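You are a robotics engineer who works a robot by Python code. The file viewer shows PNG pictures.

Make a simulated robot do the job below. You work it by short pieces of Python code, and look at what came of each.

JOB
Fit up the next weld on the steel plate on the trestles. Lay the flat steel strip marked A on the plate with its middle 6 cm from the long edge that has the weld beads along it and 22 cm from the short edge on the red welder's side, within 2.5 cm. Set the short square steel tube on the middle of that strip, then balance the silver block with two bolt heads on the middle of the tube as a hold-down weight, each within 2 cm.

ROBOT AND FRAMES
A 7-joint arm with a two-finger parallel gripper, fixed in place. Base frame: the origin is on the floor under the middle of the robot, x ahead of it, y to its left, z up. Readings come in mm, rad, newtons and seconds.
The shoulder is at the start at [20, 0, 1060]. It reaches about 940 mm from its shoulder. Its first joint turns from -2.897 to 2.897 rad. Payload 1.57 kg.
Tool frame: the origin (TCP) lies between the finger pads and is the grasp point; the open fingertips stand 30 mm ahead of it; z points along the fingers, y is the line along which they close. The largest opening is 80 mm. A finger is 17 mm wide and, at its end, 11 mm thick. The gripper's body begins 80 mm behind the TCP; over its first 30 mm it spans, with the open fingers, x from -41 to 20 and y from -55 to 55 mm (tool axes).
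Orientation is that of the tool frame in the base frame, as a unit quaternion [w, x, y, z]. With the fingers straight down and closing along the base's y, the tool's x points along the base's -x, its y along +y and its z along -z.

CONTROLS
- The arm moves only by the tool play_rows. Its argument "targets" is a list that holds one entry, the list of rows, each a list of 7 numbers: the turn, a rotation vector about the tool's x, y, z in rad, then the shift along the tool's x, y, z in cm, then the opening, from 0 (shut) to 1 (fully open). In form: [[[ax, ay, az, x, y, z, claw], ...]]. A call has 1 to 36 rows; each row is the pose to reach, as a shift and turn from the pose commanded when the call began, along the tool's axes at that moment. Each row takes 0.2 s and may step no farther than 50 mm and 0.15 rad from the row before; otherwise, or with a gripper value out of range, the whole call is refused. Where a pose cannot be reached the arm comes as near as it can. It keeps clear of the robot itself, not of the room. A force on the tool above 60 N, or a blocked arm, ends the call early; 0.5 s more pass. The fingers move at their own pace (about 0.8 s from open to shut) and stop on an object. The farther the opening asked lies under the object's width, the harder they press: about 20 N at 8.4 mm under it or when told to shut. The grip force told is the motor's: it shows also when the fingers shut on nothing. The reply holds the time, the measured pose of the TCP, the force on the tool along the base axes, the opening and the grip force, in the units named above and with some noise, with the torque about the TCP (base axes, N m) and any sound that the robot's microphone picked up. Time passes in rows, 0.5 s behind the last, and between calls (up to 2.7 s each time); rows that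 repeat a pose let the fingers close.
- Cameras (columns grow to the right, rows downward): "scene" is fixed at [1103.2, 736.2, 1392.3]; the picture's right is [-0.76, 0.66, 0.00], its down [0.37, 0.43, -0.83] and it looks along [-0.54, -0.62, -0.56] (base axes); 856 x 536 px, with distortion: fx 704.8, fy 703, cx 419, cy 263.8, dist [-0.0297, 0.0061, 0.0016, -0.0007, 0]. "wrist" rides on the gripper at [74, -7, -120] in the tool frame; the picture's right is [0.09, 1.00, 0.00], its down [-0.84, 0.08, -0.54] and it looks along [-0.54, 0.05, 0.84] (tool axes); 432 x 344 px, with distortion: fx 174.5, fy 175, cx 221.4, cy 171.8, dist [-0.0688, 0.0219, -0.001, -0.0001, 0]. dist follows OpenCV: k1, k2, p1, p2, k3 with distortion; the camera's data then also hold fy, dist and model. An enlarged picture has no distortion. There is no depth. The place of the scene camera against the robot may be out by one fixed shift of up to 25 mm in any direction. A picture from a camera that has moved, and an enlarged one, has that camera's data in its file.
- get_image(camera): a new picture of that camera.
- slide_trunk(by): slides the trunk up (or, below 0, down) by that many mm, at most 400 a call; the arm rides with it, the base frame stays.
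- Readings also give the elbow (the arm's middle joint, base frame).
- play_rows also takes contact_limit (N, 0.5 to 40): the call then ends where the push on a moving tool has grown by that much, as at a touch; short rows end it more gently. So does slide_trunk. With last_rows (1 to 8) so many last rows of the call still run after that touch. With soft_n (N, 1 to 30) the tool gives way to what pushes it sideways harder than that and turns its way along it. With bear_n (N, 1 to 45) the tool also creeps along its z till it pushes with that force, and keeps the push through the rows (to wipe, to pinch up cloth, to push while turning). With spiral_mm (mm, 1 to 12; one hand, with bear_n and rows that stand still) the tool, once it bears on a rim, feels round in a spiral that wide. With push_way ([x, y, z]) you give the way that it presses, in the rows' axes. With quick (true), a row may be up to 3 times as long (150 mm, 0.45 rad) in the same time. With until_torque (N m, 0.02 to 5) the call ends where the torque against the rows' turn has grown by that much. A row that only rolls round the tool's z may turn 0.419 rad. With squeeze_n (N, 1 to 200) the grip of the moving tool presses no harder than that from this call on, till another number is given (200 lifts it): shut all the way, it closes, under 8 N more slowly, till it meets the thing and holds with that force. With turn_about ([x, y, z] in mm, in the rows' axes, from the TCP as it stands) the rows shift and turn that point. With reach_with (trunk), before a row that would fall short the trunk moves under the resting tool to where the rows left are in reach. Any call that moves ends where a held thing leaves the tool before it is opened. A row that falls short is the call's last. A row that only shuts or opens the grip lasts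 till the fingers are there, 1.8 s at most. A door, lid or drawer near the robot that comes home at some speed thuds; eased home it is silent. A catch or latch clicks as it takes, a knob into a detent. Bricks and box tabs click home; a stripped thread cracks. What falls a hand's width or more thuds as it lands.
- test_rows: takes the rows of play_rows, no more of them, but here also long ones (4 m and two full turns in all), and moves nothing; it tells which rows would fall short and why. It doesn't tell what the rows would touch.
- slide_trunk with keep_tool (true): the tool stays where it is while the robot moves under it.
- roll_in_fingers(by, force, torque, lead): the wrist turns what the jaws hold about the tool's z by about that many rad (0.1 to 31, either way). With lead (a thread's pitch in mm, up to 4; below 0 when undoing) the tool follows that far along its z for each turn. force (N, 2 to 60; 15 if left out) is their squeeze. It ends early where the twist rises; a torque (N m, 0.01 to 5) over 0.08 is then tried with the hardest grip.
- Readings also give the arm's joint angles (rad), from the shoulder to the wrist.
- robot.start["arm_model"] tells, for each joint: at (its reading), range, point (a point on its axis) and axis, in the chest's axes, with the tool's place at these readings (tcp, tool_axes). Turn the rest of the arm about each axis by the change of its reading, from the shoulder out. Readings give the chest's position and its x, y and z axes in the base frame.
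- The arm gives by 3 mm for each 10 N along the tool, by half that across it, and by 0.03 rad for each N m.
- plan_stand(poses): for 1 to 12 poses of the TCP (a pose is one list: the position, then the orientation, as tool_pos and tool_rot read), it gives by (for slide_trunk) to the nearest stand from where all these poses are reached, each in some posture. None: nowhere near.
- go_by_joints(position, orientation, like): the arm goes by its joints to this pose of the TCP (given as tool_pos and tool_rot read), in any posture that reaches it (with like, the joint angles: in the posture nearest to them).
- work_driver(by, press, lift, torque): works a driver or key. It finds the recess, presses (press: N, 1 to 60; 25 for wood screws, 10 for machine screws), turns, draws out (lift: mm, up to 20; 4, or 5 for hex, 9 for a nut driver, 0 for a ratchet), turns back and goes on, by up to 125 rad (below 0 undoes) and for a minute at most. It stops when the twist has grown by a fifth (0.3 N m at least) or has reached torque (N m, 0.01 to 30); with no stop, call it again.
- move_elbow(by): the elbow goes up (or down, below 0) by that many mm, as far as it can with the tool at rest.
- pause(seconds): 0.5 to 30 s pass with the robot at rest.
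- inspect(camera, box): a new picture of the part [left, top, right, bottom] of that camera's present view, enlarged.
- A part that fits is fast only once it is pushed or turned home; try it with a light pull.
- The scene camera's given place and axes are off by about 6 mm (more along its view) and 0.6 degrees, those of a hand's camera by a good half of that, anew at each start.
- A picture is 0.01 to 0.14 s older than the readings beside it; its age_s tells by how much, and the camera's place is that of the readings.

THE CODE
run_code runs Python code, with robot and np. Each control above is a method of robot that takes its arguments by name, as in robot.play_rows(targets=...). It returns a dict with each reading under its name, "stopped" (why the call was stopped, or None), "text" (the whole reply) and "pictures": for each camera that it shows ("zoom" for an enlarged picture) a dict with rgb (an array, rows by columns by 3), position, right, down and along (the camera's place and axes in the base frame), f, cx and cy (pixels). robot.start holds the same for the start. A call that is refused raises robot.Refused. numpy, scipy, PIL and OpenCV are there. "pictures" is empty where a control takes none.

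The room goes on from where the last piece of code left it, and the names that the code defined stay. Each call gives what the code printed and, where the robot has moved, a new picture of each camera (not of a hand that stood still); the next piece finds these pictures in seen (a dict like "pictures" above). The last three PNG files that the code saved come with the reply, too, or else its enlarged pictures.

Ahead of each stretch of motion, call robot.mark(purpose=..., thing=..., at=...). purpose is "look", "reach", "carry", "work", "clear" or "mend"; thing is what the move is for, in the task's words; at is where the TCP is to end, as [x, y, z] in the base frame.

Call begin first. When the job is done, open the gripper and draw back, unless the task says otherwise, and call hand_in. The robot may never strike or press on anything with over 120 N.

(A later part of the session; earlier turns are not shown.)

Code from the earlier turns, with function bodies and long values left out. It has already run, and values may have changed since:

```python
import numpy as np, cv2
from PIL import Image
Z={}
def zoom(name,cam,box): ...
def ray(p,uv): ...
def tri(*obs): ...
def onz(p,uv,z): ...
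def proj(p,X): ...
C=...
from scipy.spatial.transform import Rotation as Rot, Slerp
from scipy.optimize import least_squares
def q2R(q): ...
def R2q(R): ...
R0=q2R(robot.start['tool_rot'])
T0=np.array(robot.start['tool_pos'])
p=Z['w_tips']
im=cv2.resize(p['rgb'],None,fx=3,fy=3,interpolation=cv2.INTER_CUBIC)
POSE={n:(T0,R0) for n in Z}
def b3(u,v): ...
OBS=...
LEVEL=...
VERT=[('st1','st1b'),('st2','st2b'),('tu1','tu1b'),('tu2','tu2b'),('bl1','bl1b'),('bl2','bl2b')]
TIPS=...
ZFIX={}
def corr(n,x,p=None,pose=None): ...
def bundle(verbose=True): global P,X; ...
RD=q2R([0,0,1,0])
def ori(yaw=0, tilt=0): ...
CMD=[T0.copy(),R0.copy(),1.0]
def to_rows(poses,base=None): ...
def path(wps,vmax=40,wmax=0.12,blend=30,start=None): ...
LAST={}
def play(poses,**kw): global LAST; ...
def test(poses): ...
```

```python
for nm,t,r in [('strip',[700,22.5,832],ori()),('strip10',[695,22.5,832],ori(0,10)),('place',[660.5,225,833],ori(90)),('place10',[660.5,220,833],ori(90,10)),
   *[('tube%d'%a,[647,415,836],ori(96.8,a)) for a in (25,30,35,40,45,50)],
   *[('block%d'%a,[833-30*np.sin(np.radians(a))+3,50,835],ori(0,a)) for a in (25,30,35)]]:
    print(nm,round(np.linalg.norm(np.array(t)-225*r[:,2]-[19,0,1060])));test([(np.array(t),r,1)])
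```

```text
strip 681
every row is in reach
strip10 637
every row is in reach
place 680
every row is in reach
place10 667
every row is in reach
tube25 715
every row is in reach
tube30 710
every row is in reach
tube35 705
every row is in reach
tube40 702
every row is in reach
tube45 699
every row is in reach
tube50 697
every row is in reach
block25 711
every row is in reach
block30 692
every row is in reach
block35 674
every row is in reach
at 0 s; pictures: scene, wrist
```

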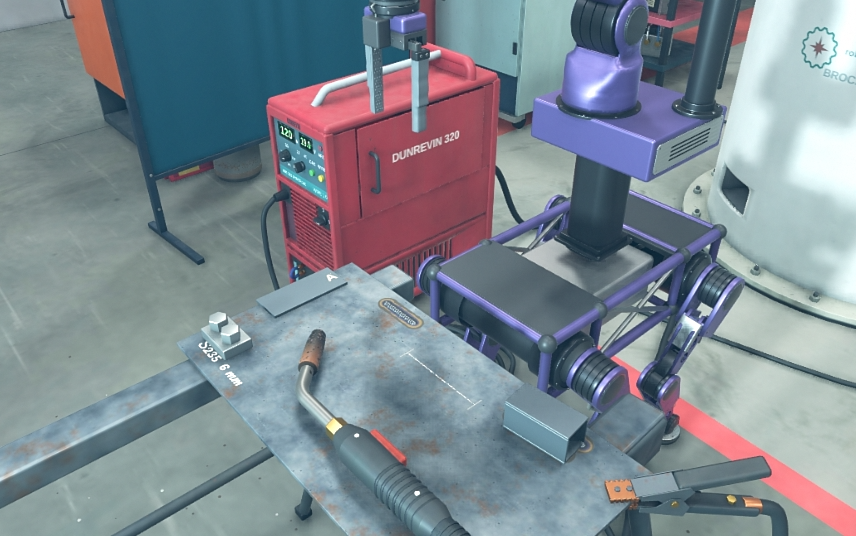

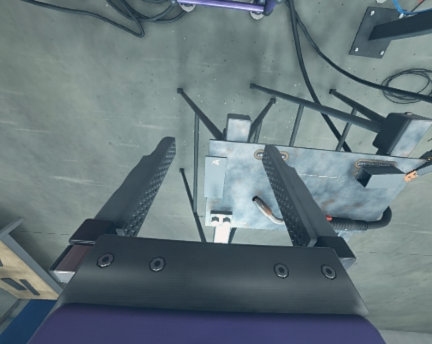

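```python
robot.mark(purpose='reach',thing='flat steel strip marked A',at=[700,22.5,833])
ps=path([(np.array([700,22.5,925.]),ori(),0.88),(np.array([700,22.5,862.]),ori(),0.85)],blend=45)
print(len(ps));test(ps)
r=play(ps)
def zoom2(name,cam,box,k=1):
    r=robot.inspect(camera=cam,box=box);p=r['pictures']['zoom'];Z[name]=p
    POSE[name]=(np.array(LAST['tool_pos']),q2R(LAST['tool_rot']))
    im=p['rgb'] if k==1 else cv2.resize(p['rgb'],None,fx=k,fy=k,interpolation=cv2.INTER_CUBIC)
    Image.fromarray(im).save(name+'.png');return p
def overlay(name,keys=None,k=1,extra=()):
    p=corr(name,X);im=p['rgb'].copy() if k==1 else cv2.resize(p['rgb'],None,fx=k,fy=k,interpolation=cv2.INTER_CUBIC)
    for Q in [P[a] for a in (keys or P)]+list(extra):
        if (np.array(Q)-p['position'])@p['along']<10: continue
        u=proj(p,Q)*k+(k-1)/2
        if np.abs(u).max()<5000: cv2.circle(im,tuple(np.round(u).astype(int)),2,(255,0,255),-1)
    Image.fromarray(im).save(name+'.png')
zoom2('w2_a','wrist',[120,90,330,270]);overlay('w2_a',k=3)
zoom2('s2_a','scene',[240,215,380,335]);overlay('s2_a')
```

```text
10
every row is in reach
t: 2.6
tool_pos: [699.6, 23.4, 862.9]
tool_rot: [0.0, 0.0, 1.0, -0.003]
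ft_force: [-0.1, 0.5, -0.2]
wrist_torque: [-0.02, 0.01, -0.01]
grip_width: 67.9
finger_force: 0.0
joint angles: [-0.03, 1.129, 0.016, 0.815, -0.021, 1.199, 0.044]
elbow: [359.9, 9.9, 1183.1]
joints allow a turn about the tool's z of: [3.142, -3.316]
trunk travel left (down, up): [-75.0, 40.0]
chest position: [-0.9, -0.7, 1060.6]
chest axes: [[1.0, 0.0, 0.0], [0.0, 1.0, 0.0], [0.0, 0.0, 1.0]]
pos err [-0.4  0.9  0.9] rot err deg [-0.34  0.    0.  ]
at 3 s; pictures: scene, wrist, w2_a.png, s2_a.png
```

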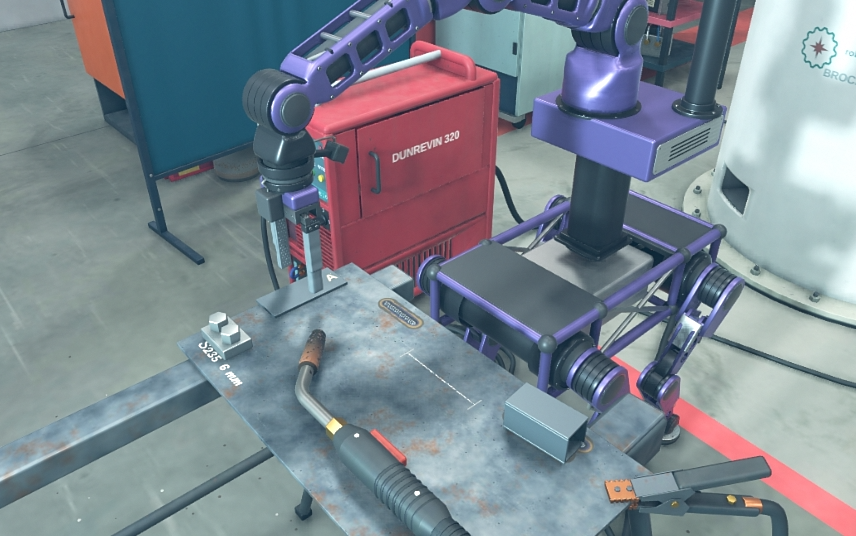

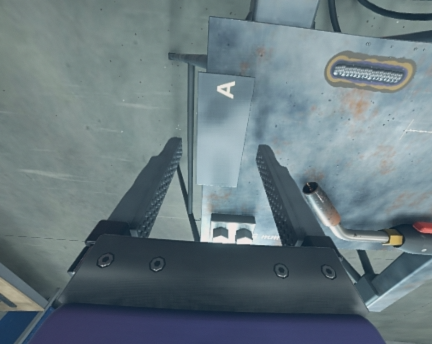

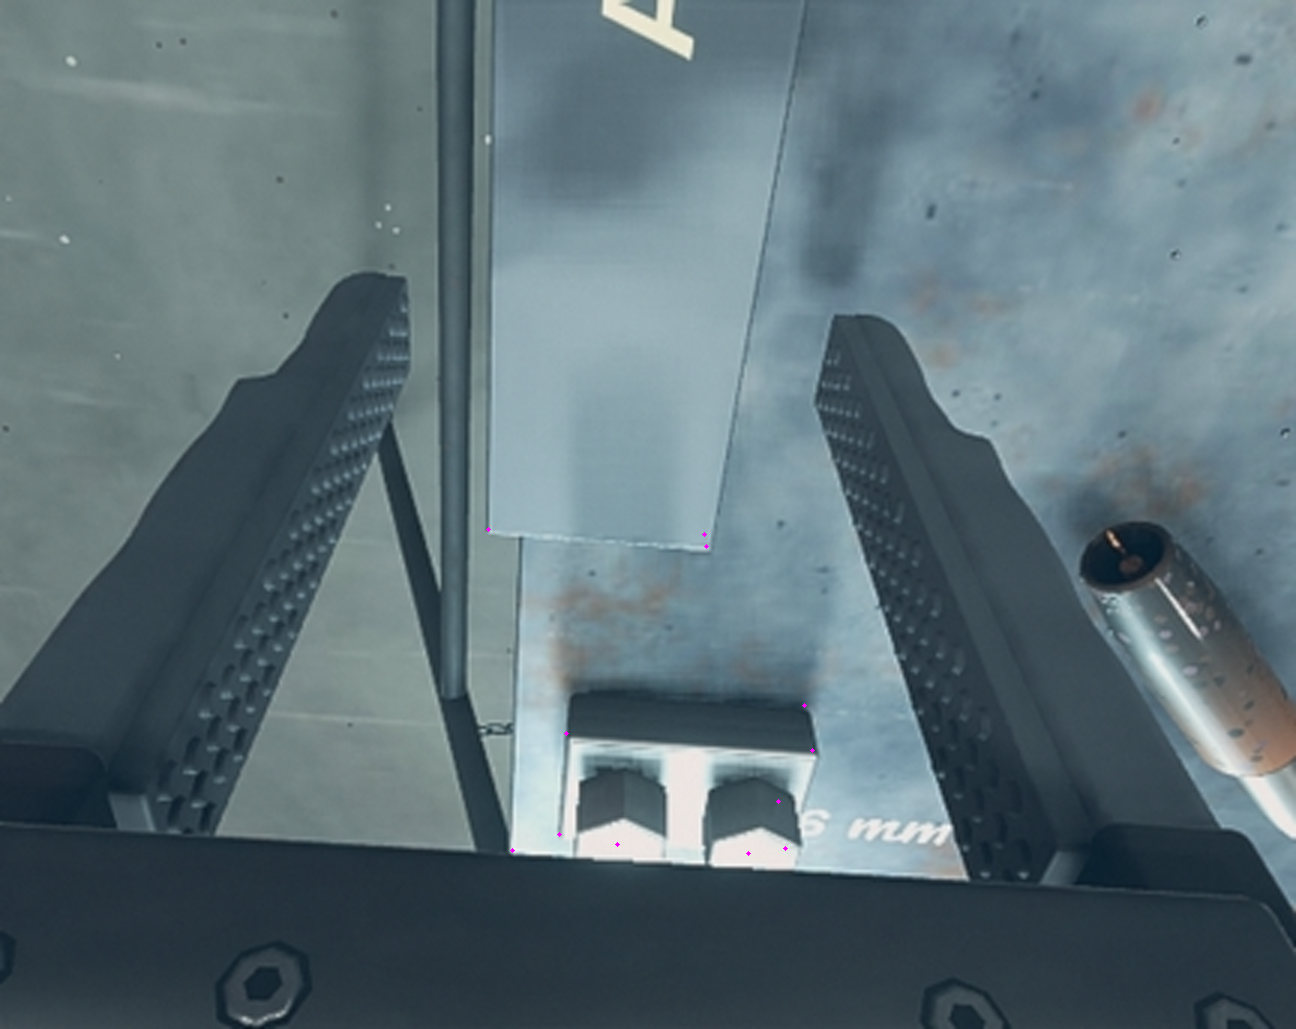

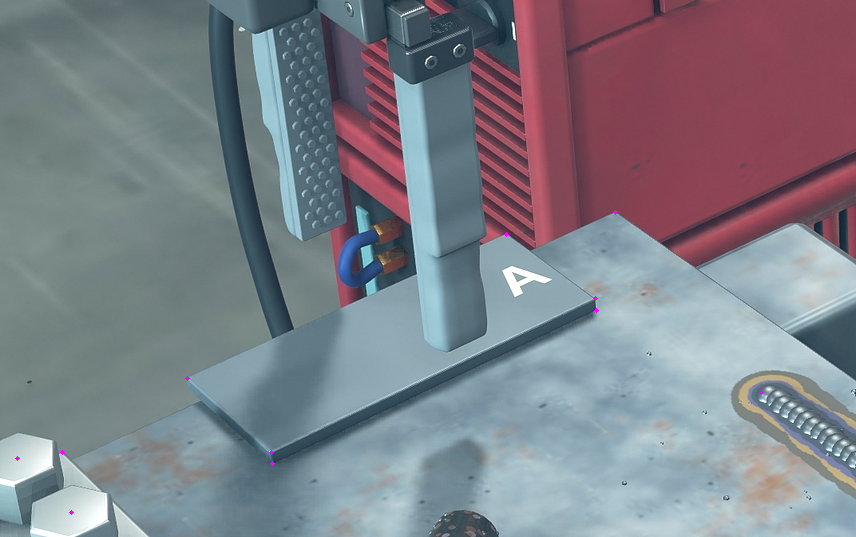

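```python
zoom2('w2_b','wrist',[180,5,330,125]);overlay('w2_b',k=3)
OBS+=[('st3','w2_a',b3(489,532)),('st2','w2_a',b3(710,550)),('bl0','w2_a',b3(568,738)),('bl1','w2_a',b3(816,755))]
TIPS+=[((-1,-1,0),'s2_a',(303,240),68),((1,-1,0),'s2_a',(346,222),68),
((1,-1,0),'w2_a',b3(405,276),68),((-1,-1,0),'w2_a',b3(410,367),68),((1,1,0),'w2_a',b3(835,315),68),((-1,1,0),'w2_a',b3(815,403),68)]
```

```text
at 3 s; pictures: w2_b.png
```

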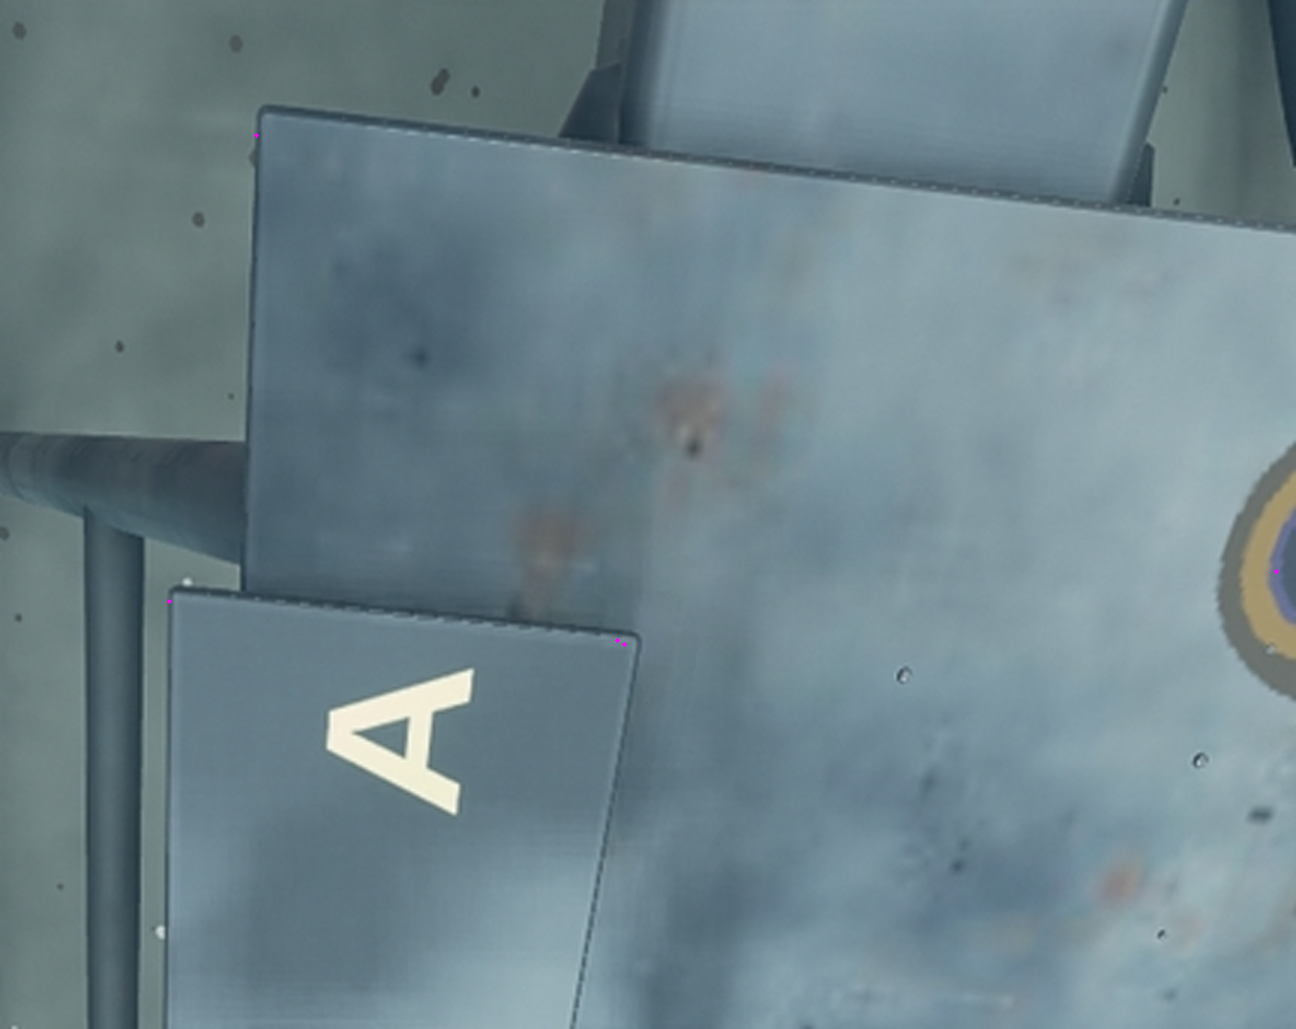

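```python
OBS+=[('plate0','w2_b',b3(260,106)),('st0','w2_b',b3(171,588)),('st1','w2_b',b3(641,635))]
OBS=[o for o in OBS if not(o[0]=='edge2' and o[1]=='w_right')]
bundle()
print(np.mean([P['st%d'%i] for i in range(4)],0))
```

```text
tu0 w_right [ 1.73 -0.3 ]
scene [-9.4   1.85 -1.83] [-0.66 -0.03  0.17] wrist [-2.4   3.35  4.51] [ 0.17 -0.36  0.17] tip [-0.36  0.94 -0.4 ] cost 11.789523100546035
bead0 [626.28 117.09 805.52]
bead1 [624.6  181.75 805.8 ]
bl0 [811.16  20.03 820.96]
bl1 [810.9   80.7  821.05]
bl1b [810.9   81.   806.11]
bl2 [849.57  80.96 820.93]
bl2b [849.72  80.88 805.81]
bl3 [850.16  20.32 820.86]
bolt0 [830.3   34.55 837.22]
bolt1 [830.39  66.47 837.11]
chalk1 [670.62 217.69 805.8 ]
chalk2 [670.13 337.79 805.87]
edge1 [601.33 332.75 805.8 ]
edge2 [600.7 528.4 805.8]
plate0 [600.5    5.92 805.65]
plate1 [880.41   6.77 805.59]
st0 [639.4   -1.13 810.48]
st1 [639.21  48.15 810.48]
st1b [639.23  47.97 805.89]
st2 [758.91  48.08 810.39]
st2b [758.81  47.92 805.92]
st3 [759.    -0.91 810.38]
tu0 [631.51 377.54 844.76]
tu1 [670.12 382.94 845.01]
tu1b [670.39 383.2  806.93]
tu2 [661.09 461.75 845.05]
tu2b [661.17 461.62 806.73]
tu3 [621.83 456.57 844.84]
[699.13  23.55 810.43]
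at 3 s; pictures: none, as the robot has not moved
```

```python
robot.mark(purpose='reach',thing='flat steel strip marked A',at=[699.3,23.5,836])
zs=[858,853,848,844,841,839,837.5,836,834.5,833,831.5,830]
ps=[(np.array([699.5,22.9,z],float),ori(),0.85-0.05*min(1,i/3)) for i,z in enumerate(zs)]
r=play(ps,contact_limit=3)
zoom2('s3_a','scene',[250,245,370,330])
zoom2('w3_a','wrist',[150,100,300,220],k=3)
```

```text
t: 5.4
tool_pos: [699.7, 22.8, 836.0]
tool_rot: [0.0, 0.0, 1.0, -0.002]
ft_force: [-0.1, 0.6, -0.2]
wrist_torque: [0.03, -0.02, 0.04]
grip_width: 64.1
finger_force: 0.1
joint angles: [-0.028, 1.166, 0.016, 0.82, -0.021, 1.157, 0.044]
elbow: [365.9, 7.4, 1165.5]
joints allow a turn about the tool's z of: [3.142, -3.316]
trunk travel left (down, up): [-75.0, 40.0]
chest position: [-0.9, -0.7, 1060.6]
chest axes: [[1.0, 0.0, 0.0], [0.0, 1.0, 0.0], [0.0, 0.0, 1.0]]
stopped in row 11: the force on the tool changed by as much as was asked; the commanded pose now lies on the row's line, as far along as the tool got
pos err [ 0.2 -0.1  6. ] rot err deg [-0.23  0.    0.  ]
at 5 s; pictures: scene, wrist, s3_a.png, w3_a.png
```

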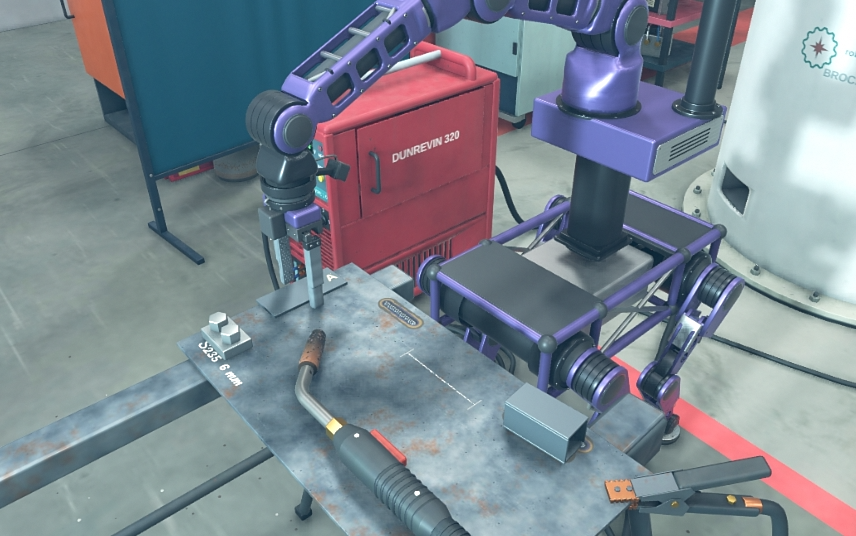

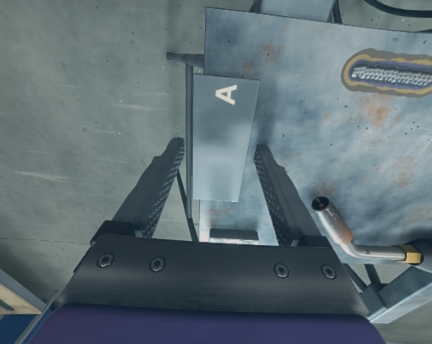

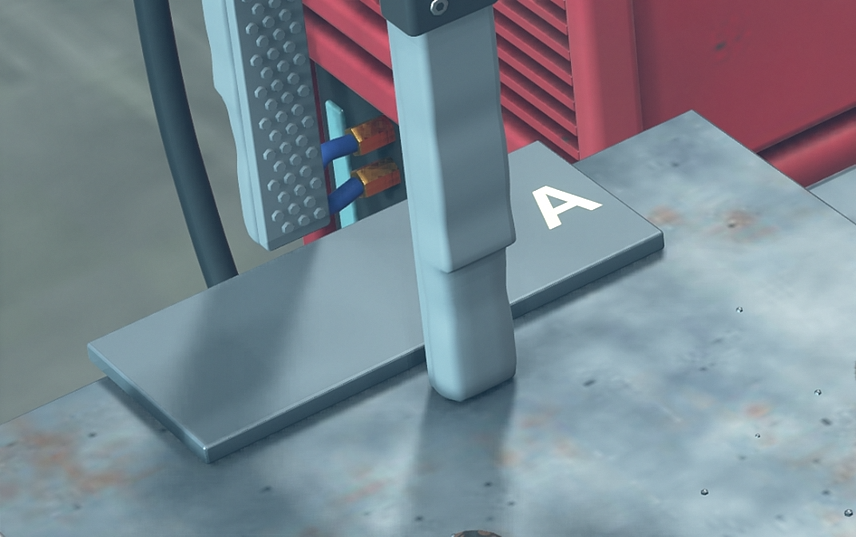

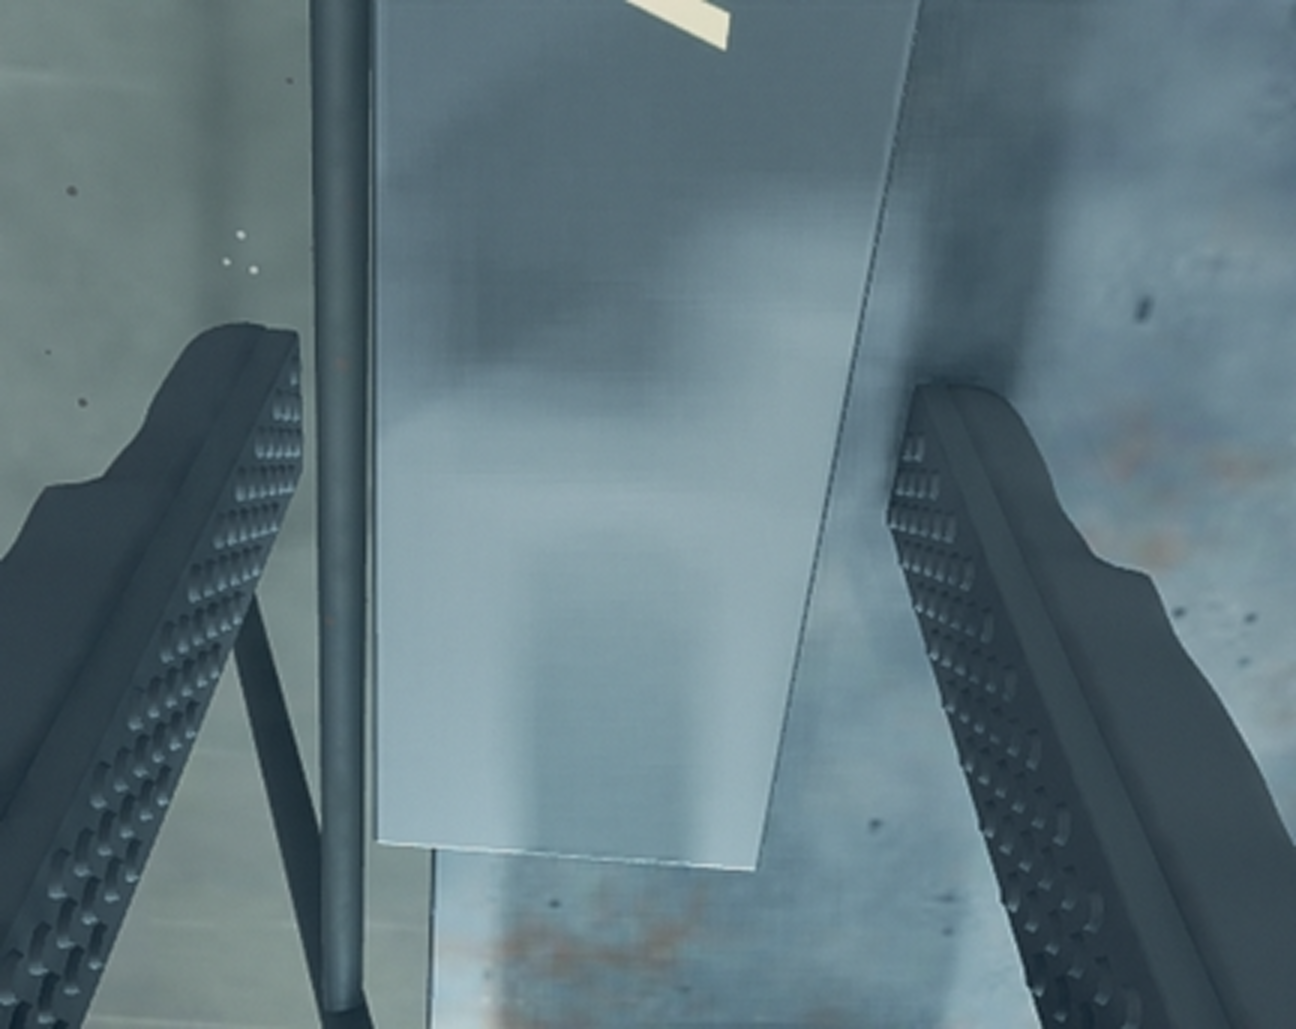

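```python
print(repr(LAST['stopped']))
CMD[:]=[np.array([699.5,22.9,836.0]),ori(),0.8]
robot.mark(purpose='reach',thing='flat steel strip marked A',at=[699.5,23,836])
r=play([(CMD[0].copy(),CMD[1],0.0)])
zoom2('s4_a','scene',[250,245,370,330])
zoom2('w4_a','wrist',[150,60,300,220],k=3)
```

```text
"stopped in row 11: the force on the tool changed by as much as was asked; the commanded pose now lies on the row's line, as far along as the tool got"
t: 6.4
tool_pos: [699.9, 24.8, 835.1]
tool_rot: [0.0, 0.0, 1.0, -0.002]
ft_force: [-0.2, -0.4, 0.6]
mean force: [0.01, 0.09, 0.18]
wrist_torque: [0.02, 0.11, -0.06]
grip_width: 49.7
finger_force: 19.9
joint angles: [-0.03, 1.164, 0.016, 0.82, -0.021, 1.157, 0.045]
elbow: [363.7, 10.5, 1172.0]
joints allow a turn about the tool's z of: [3.142, -3.316]
trunk travel left (down, up): [-75.0, 40.0]
chest position: [-0.9, -0.7, 1060.6]
chest axes: [[1.0, 0.0, 0.0], [0.0, 1.0, 0.0], [0.0, 0.0, 1.0]]
pos err [ 0.4  1.9 -0.9] rot err deg [-0.23  0.    0.  ]
at 6 s; pictures: scene, wrist, s4_a.png, w4_a.png
```

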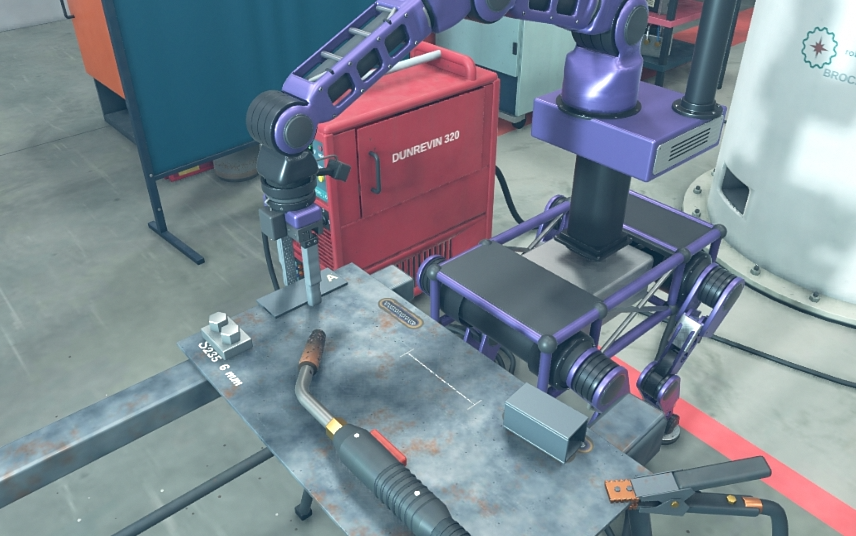

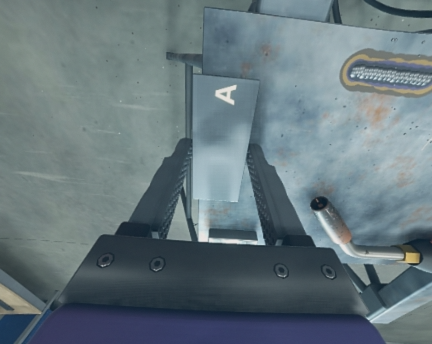

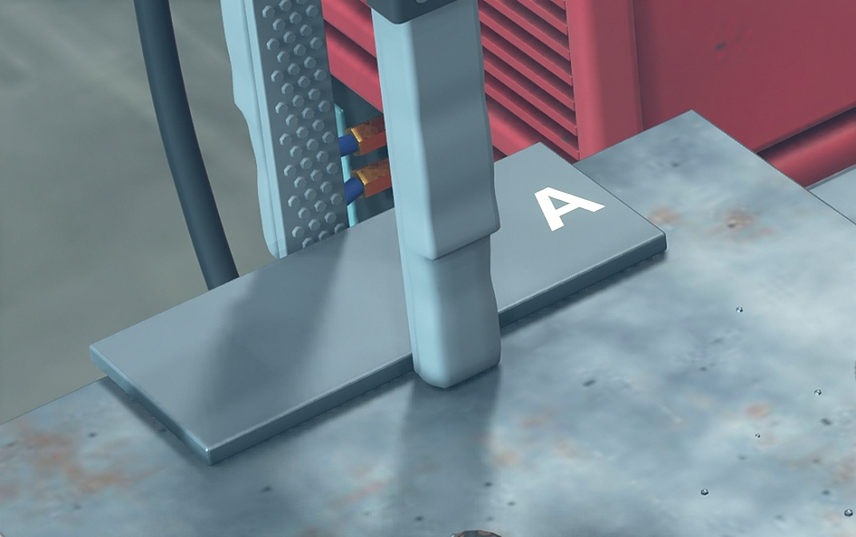

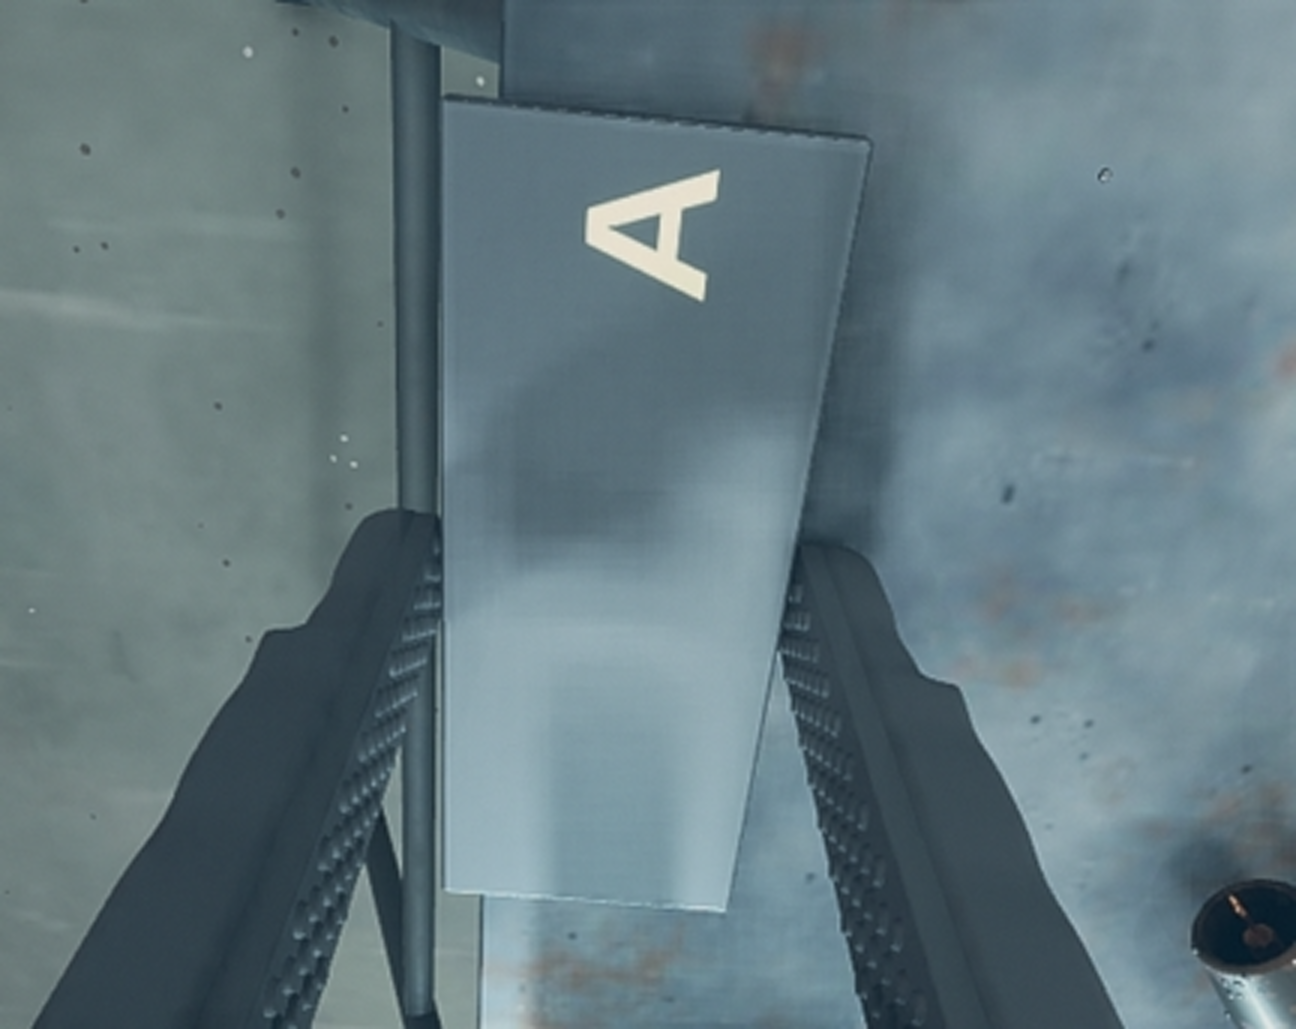

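```python
ZFIX['plate']=805.7
bundle(False)
print('nozzle',tri((corr('s_mid',X),(112,232)),(corr('w_left',X),b3(797,698))))
robot.mark(purpose='carry',thing='flat steel strip marked A',at=[661,226,836])
ps=path([(np.array([699.5,22.9,893.]),ori(),0),(np.array([661,226,893.]),ori(90),0),(np.array([661,226,846.]),ori(90),0)],blend=28,vmax=34,wmax=0.13)
print(len(ps));print(np.array([p[0] for p in ps]));test(ps)
```

```text
tu0 w_right [ 1.73 -0.3 ]
nozzle (array([742.33, 130.11, 823.51]), [1.2, 1.2])
18
[[699.5   22.9  841.72]
 [699.5   22.9  862.84]
 [698.74  26.92 886.4 ]
 [696.25  40.04 893.  ]
 [693.14  56.43 893.  ]
 [690.04  72.82 893.  ]
 [686.93  89.2  893.  ]
 [683.82 105.59 893.  ]
 [680.72 121.98 893.  ]
 [677.61 138.37 893.  ]
 [674.51 154.75 893.  ]
 [671.4  171.14 893.  ]
 [668.29 187.53 893.  ]
 [665.19 203.91 893.  ]
 [662.33 218.96 890.29]
 [661.05 225.72 872.27]
 [661.   226.   851.72]
 [661.   226.   846.  ]]
every row is in reach
at 6 s; pictures: scene, wrist
```

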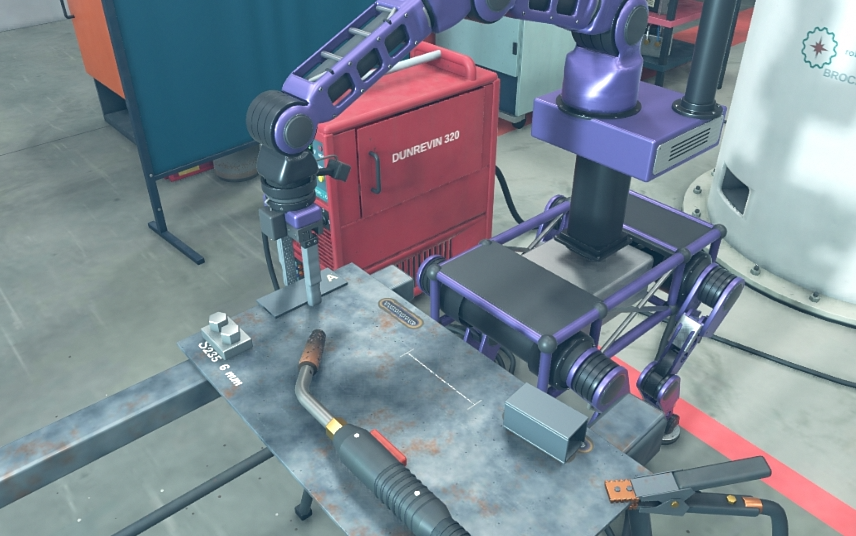

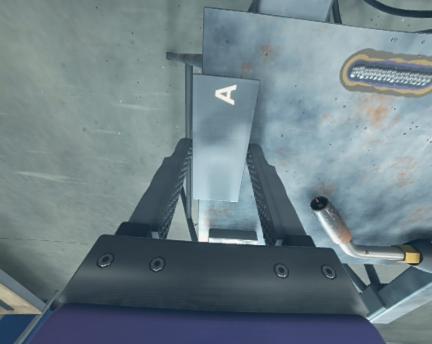

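```python
r=play(ps)
zoom2('s5_a','scene',[350,290,490,410])
zoom2('w5_a','wrist',[120,30,330,230],k=3)
```

```text
t: 10.5
tool_pos: [661.5, 226.6, 844.2]
tool_rot: [0.0, -0.705, 0.709, 0.0]
ft_force: [-0.6, -0.2, -1.9]
wrist_torque: [0.0, 0.02, -0.01]
grip_width: 49.7
finger_force: 20.1
joint angles: [-0.23, 1.173, 0.283, 0.81, -0.281, 1.189, -1.115]
elbow: [354.5, 89.2, 1167.0]
joints allow a turn about the tool's z of: [4.538, -2.094]
trunk travel left (down, up): [-75.0, 40.0]
chest position: [-0.8, -0.7, 1060.6]
chest axes: [[1.0, 0.0, -0.0002], [0.0, 1.0, 0.0], [0.0002, 0.0, 1.0]]
pos err [ 0.5  0.6 -1.8] rot err deg [ 0.    0.   -0.32]
at 10 s; pictures: scene, wrist, s5_a.png, w5_a.png
```

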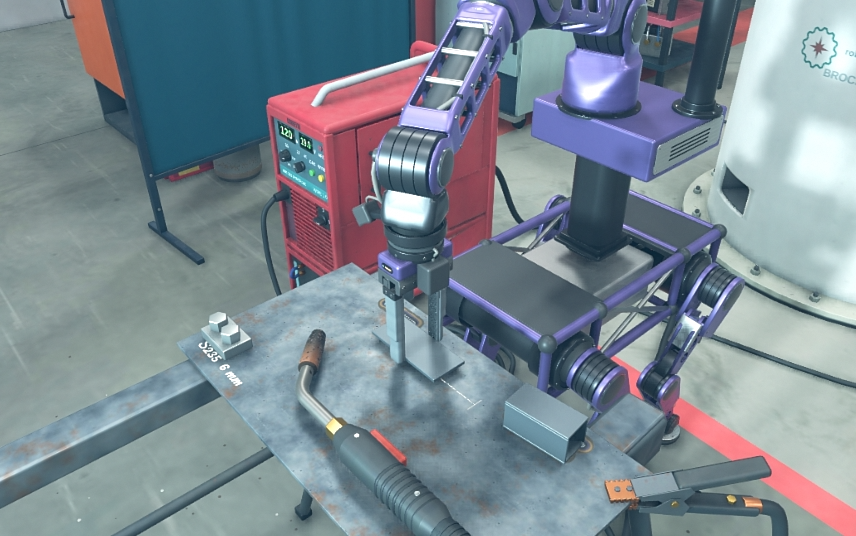

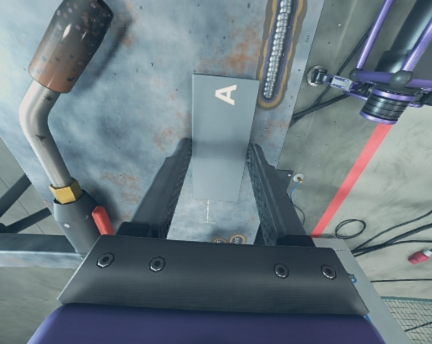

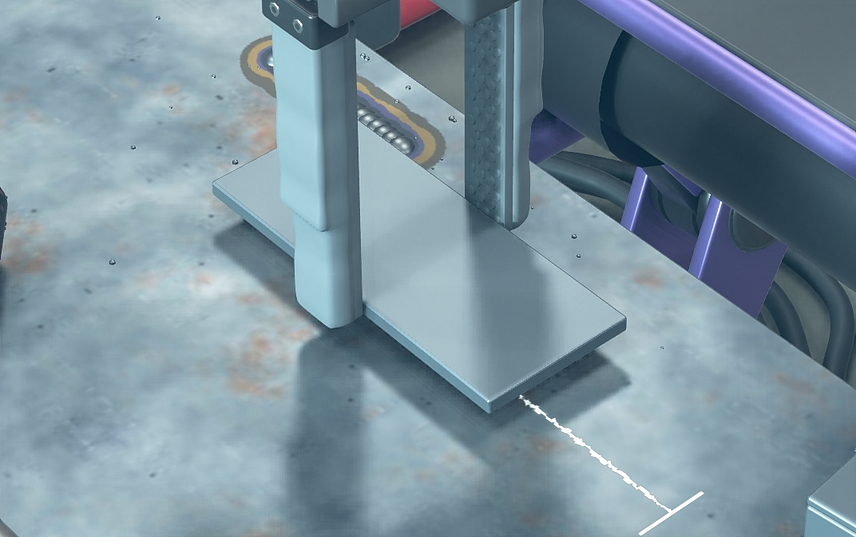

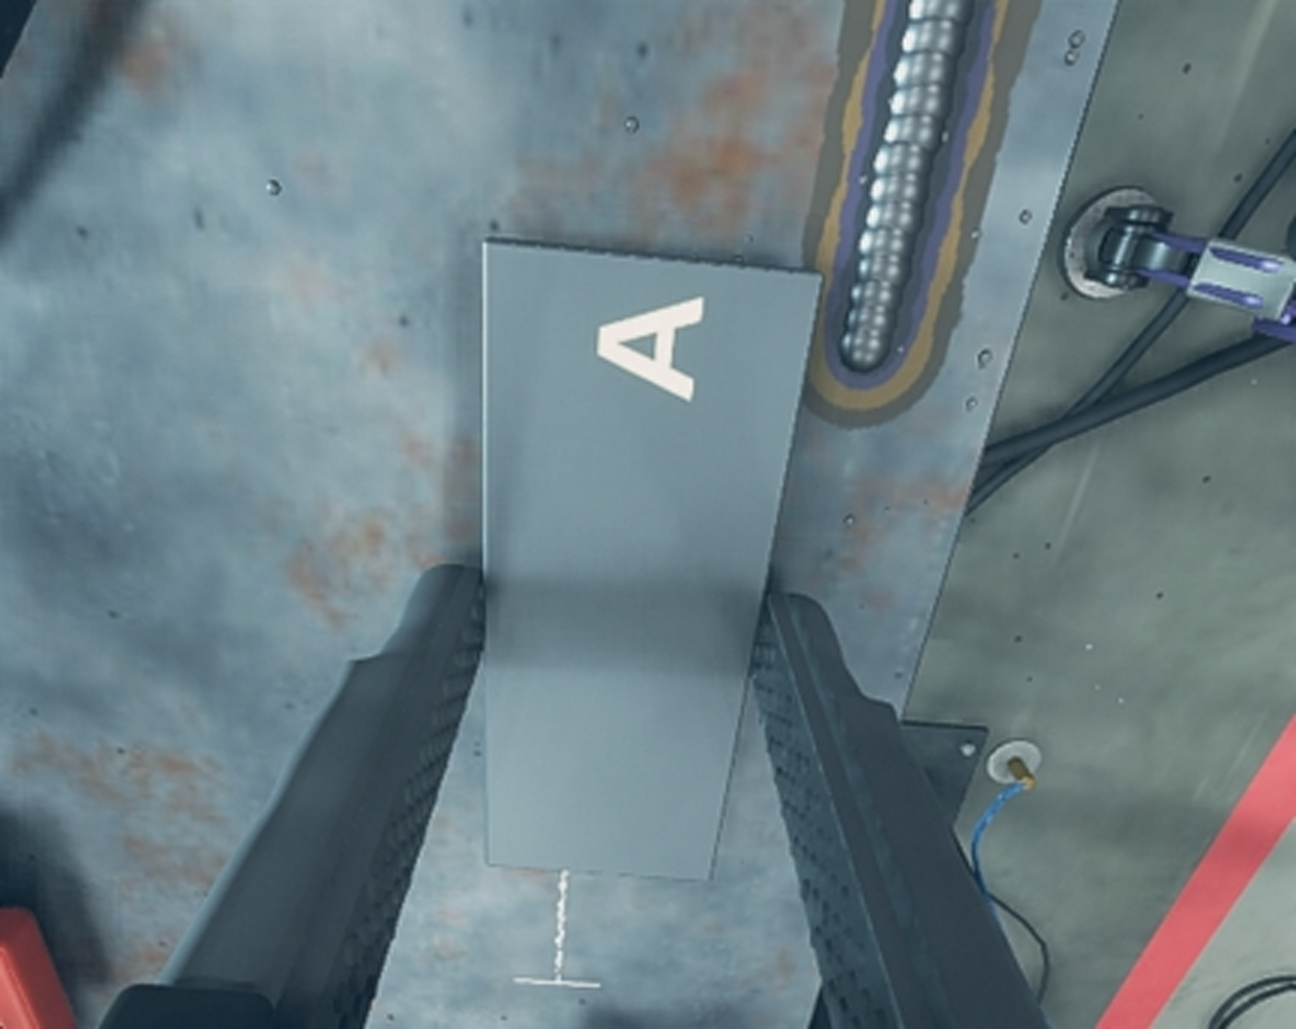

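```python
OBS+=[('chalk2','w5_a',b3(559,983)),('chalk2','s5_a',(671,512)),
('h0','w5_a',b3(484,243)),('h0','s5_a',(212,183)),('h1','w5_a',b3(821,275)),('h2','w5_a',b3(710,880)),('h2','s5_a',(626,317)),('h3','w5_a',b3(487,864)),('h3','s5_a',(490,402)),
('sp1','w5_a',b3(273,187)),('sp1','s5_a',(112,262)),('sp2','w5_a',b3(631,124)),('sp2','s5_a',(235,162)),
('edge3','w5_a',b3(1061,180)),('edge4','w5_a',b3(935,600))]
LEVEL['held']=['h0','h1','h2','h3'];LEVEL['plate']+=['edge3','edge4']
bundle()
print(np.mean([P['h%d'%i] for i in range(4)],0))
```

```text
tu0 w_right [ 1.68 -0.34]
scene [-11.61   2.04  -1.7 ] [-0.65 -0.08  0.28] wrist [-2.34  3.4   4.27] [ 0.26 -0.32  0.08] tip [-0.35  1.   -0.34] cost 12.99867407026123
bead0 [625.93 116.84 805.44]
bead1 [624.1  181.45 805.73]
bl0 [810.92  20.11 821.01]
bl1 [810.51  80.75 821.08]
bl1b [810.5   81.03 806.07]
bl2 [849.12  81.   820.95]
bl2b [849.28  80.88 805.74]
bl3 [849.86  20.45 820.89]
bolt0 [829.98  34.67 837.25]
bolt1 [830.    66.57 837.14]
chalk1 [670.01 217.37 805.71]
chalk2 [669.06 337.12 805.65]
edge1 [600.55 332.28 805.71]
edge2 [599.51 527.84 805.71]
edge3 [600.54 151.24 805.71]
edge4 [600.24 220.22 805.71]
h0 [685.67 166.24 817.99]
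h1 [636.39 166.08 817.94]
h2 [636.19 285.4  818.  ]
h3 [685.64 285.59 817.83]
plate0 [600.32   5.63 805.56]
plate1 [880.11   6.87 805.54]
sp1 [719.49 162.58 805.29]
sp2 [665.75 150.03 805.25]
st0 [639.29  -1.34 810.44]
st1 [639.01  47.98 810.46]
st1b [639.03  47.77 805.82]
st2 [758.63  48.06 810.4 ]
st2b [758.51  47.87 805.86]
st3 [758.85  -0.91 810.4 ]
tu0 [630.55 377.03 844.58]
tu1 [669.1  382.49 844.83]
tu1b [669.38 382.75 806.76]
tu2 [659.9  461.21 844.82]
tu2b [659.96 461.1  806.5 ]
tu3 [620.69 455.98 844.62]
[660.98 225.82 817.94]
at 10 s; pictures: none, as the robot has not moved
```

```python
robot.mark(purpose='carry',thing='flat steel strip marked A',at=[661,226,836])
ps=[(np.array([660.7,226,z],float),ori(90),0) for z in [843.5,841,839,837.5,836.3,835.1,834,833,832]]
r=play(ps,contact_limit=3)
zoom2('s6_a','scene',[350,300,490,410])
```

```text
t: 12.5
tool_pos: [662.1, 226.5, 835.1]
tool_rot: [0.001, 0.709, -0.706, 0.0]
ft_force: [0.6, -0.7, -1.5]
wrist_torque: [0.0, -0.01, 0.01]
grip_width: 49.7
finger_force: 20.6
joint angles: [-0.229, 1.18, 0.283, 0.819, -0.284, 1.175, -1.122]
elbow: [353.0, 87.6, 1163.4]
joints allow a turn about the tool's z of: [4.538, -2.094]
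trunk travel left (down, up): [-75.0, 40.0]
chest position: [-0.8, -0.7, 1060.6]
chest axes: [[1.0, 0.0, -0.0002], [0.0, 1.0, 0.0], [0.0002, 0.0, 1.0]]
stopped in row 8: the force on the tool changed by as much as was asked; the commanded pose now lies on the row's line, as far along as the tool got
pos err [1.4 0.5 3.1] rot err deg [-0.08  0.08  0.24]
at 12 s; pictures: scene, wrist, s6_a.png
```

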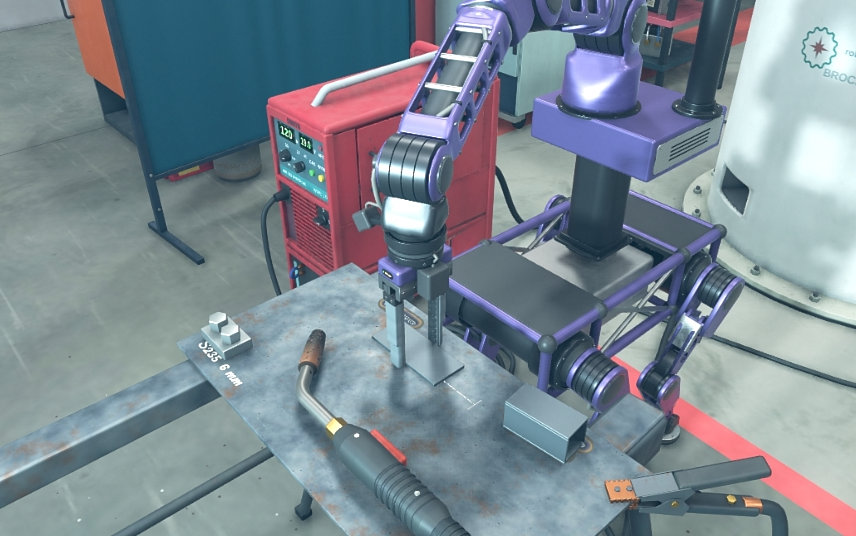

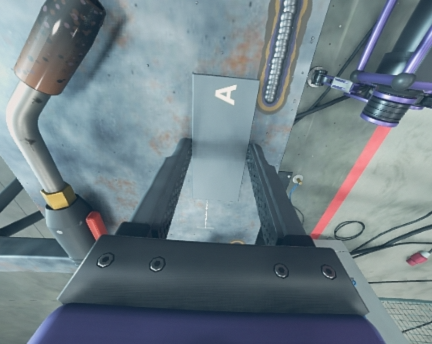

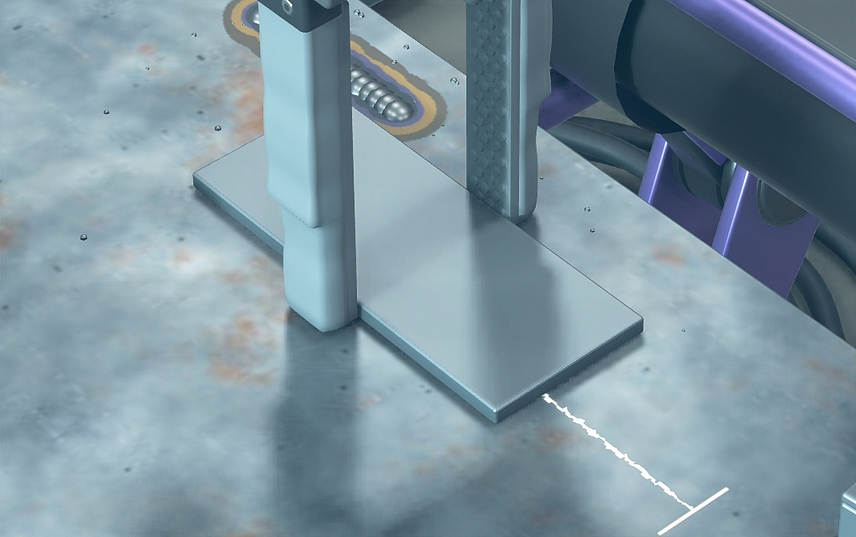

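```python
CMD[:]=[np.array([660.7,226,835.8]),ori(90),0]
tc=np.mean([P['tu%d'%i] for i in range(4)],0);ax=(P['tu2']+P['tu3']-P['tu0']-P['tu1'])/2;ty=np.degrees(np.arctan2(ax[1],ax[0]));print(tc,ty,np.linalg.norm(ax))
ax=ax/np.linalg.norm(ax)
RT=ori(ty,40);GT=np.array([*(tc[:2]-8.4*ax[:2]),841.5]);PT=GT-55*RT[:,2]
print(GT,PT)
ps=path([(np.array([660.7,227,878.]),ori(90,2),0.84),(PT-35*RT[:,2]+[0,0,-8],RT,0.84),(PT,RT,0.84)],blend=30,vmax=38,start=[CMD[0],CMD[1],0.82])
print(np.array([np.r_[p[0],np.linalg.norm(p[0]-225*p[1][:,2]-[19,0,1060])] for p in ps]))
t=robot.test_rows(targets=[to_rows(ps+[(GT,RT,0.84)])])['text'];print(t)
if t.startswith('every row'):
    robot.mark(purpose='clear',thing='flat steel strip marked A',at=[661,226,836])
    r=play([(CMD[0].copy(),CMD[1],0.82)])
    robot.mark(purpose='reach',thing='short square steel tube',at=[float(a) for a in GT])
    r=play(ps)
    zoom2('s7_strip','scene',[350,300,490,410])
    zoom2('s7_a','scene',[470,340,630,480]);overlay('s7_a')
    zoom2('w7_a','wrist',[130,70,310,230]);overlay('w7_a',k=3)
```

```text
[645.06 419.17 844.71] 96.89325040018865 79.40903916377792
[646.07 410.84 841.5 ] [650.31 375.74 883.63]
[[660.7  226.15 842.32 680.02]
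 [660.59 228.51 863.64 679.39]
 [659.8  241.77 880.48 679.06]
 [658.45 263.97 885.15 678.86]
 [657.09 286.38 889.48 679.18]
 [655.72 308.79 893.82 680.13]
 [654.36 331.21 898.15 681.86]
 [652.65 353.85 896.82 684.77]
 [650.91 370.77 887.82 687.87]
 [650.31 375.74 883.63 688.97]]
every row is in reach
t: 13.0
tool_pos: [662.2, 226.6, 835.3]
tool_rot: [0.001, 0.709, -0.706, 0.0]
ft_force: [0.6, 0.2, 0.2]
mean force: [0.04, 0.23, -0.93]
wrist_torque: [-0.01, 0.02, 0.0]
grip_width: 65.6
finger_force: 0.1
joint angles: [-0.229, 1.18, 0.283, 0.817, -0.284, 1.175, -1.122]
elbow: [353.0, 87.6, 1163.4]
joints allow a turn about the tool's z of: [4.538, -2.094]
trunk travel left (down, up): [-75.0, 40.0]
chest position: [-0.9, -0.7, 1060.6]
chest axes: [[1.0, 0.0, 0.0], [0.0, 1.0, 0.0], [0.0, 0.0, 1.0]]
pos err [ 1.5  0.6 -0.5] rot err deg [-0.08  0.08  0.24]
t: 15.5
tool_pos: [650.5, 376.1, 883.2]
tool_rot: [-0.227, 0.703, -0.623, -0.257]
ft_force: [0.7, -0.6, 0.0]
wrist_torque: [0.02, 0.02, 0.01]
grip_width: 66.9
finger_force: 0.2
joint angles: [-0.122, 1.29, 0.672, 0.73, 0.051, 1.056, -1.421]
elbow: [367.8, 64.6, 1133.3]
joints allow a turn about the tool's z of: [4.712, -1.745]
trunk travel left (down, up): [-75.0, 40.0]
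chest position: [-0.9, -0.7, 1060.6]
chest axes: [[1.0, 0.0, 0.0], [0.0, 1.0, 0.0], [0.0, 0.0, 1.0]]
pos err [ 0.19  0.36 -0.43] rot err deg [0.1  0.07 0.03]
at 15 s; pictures: scene, wrist, s7_strip.png, s7_a.png, w7_a.png
```

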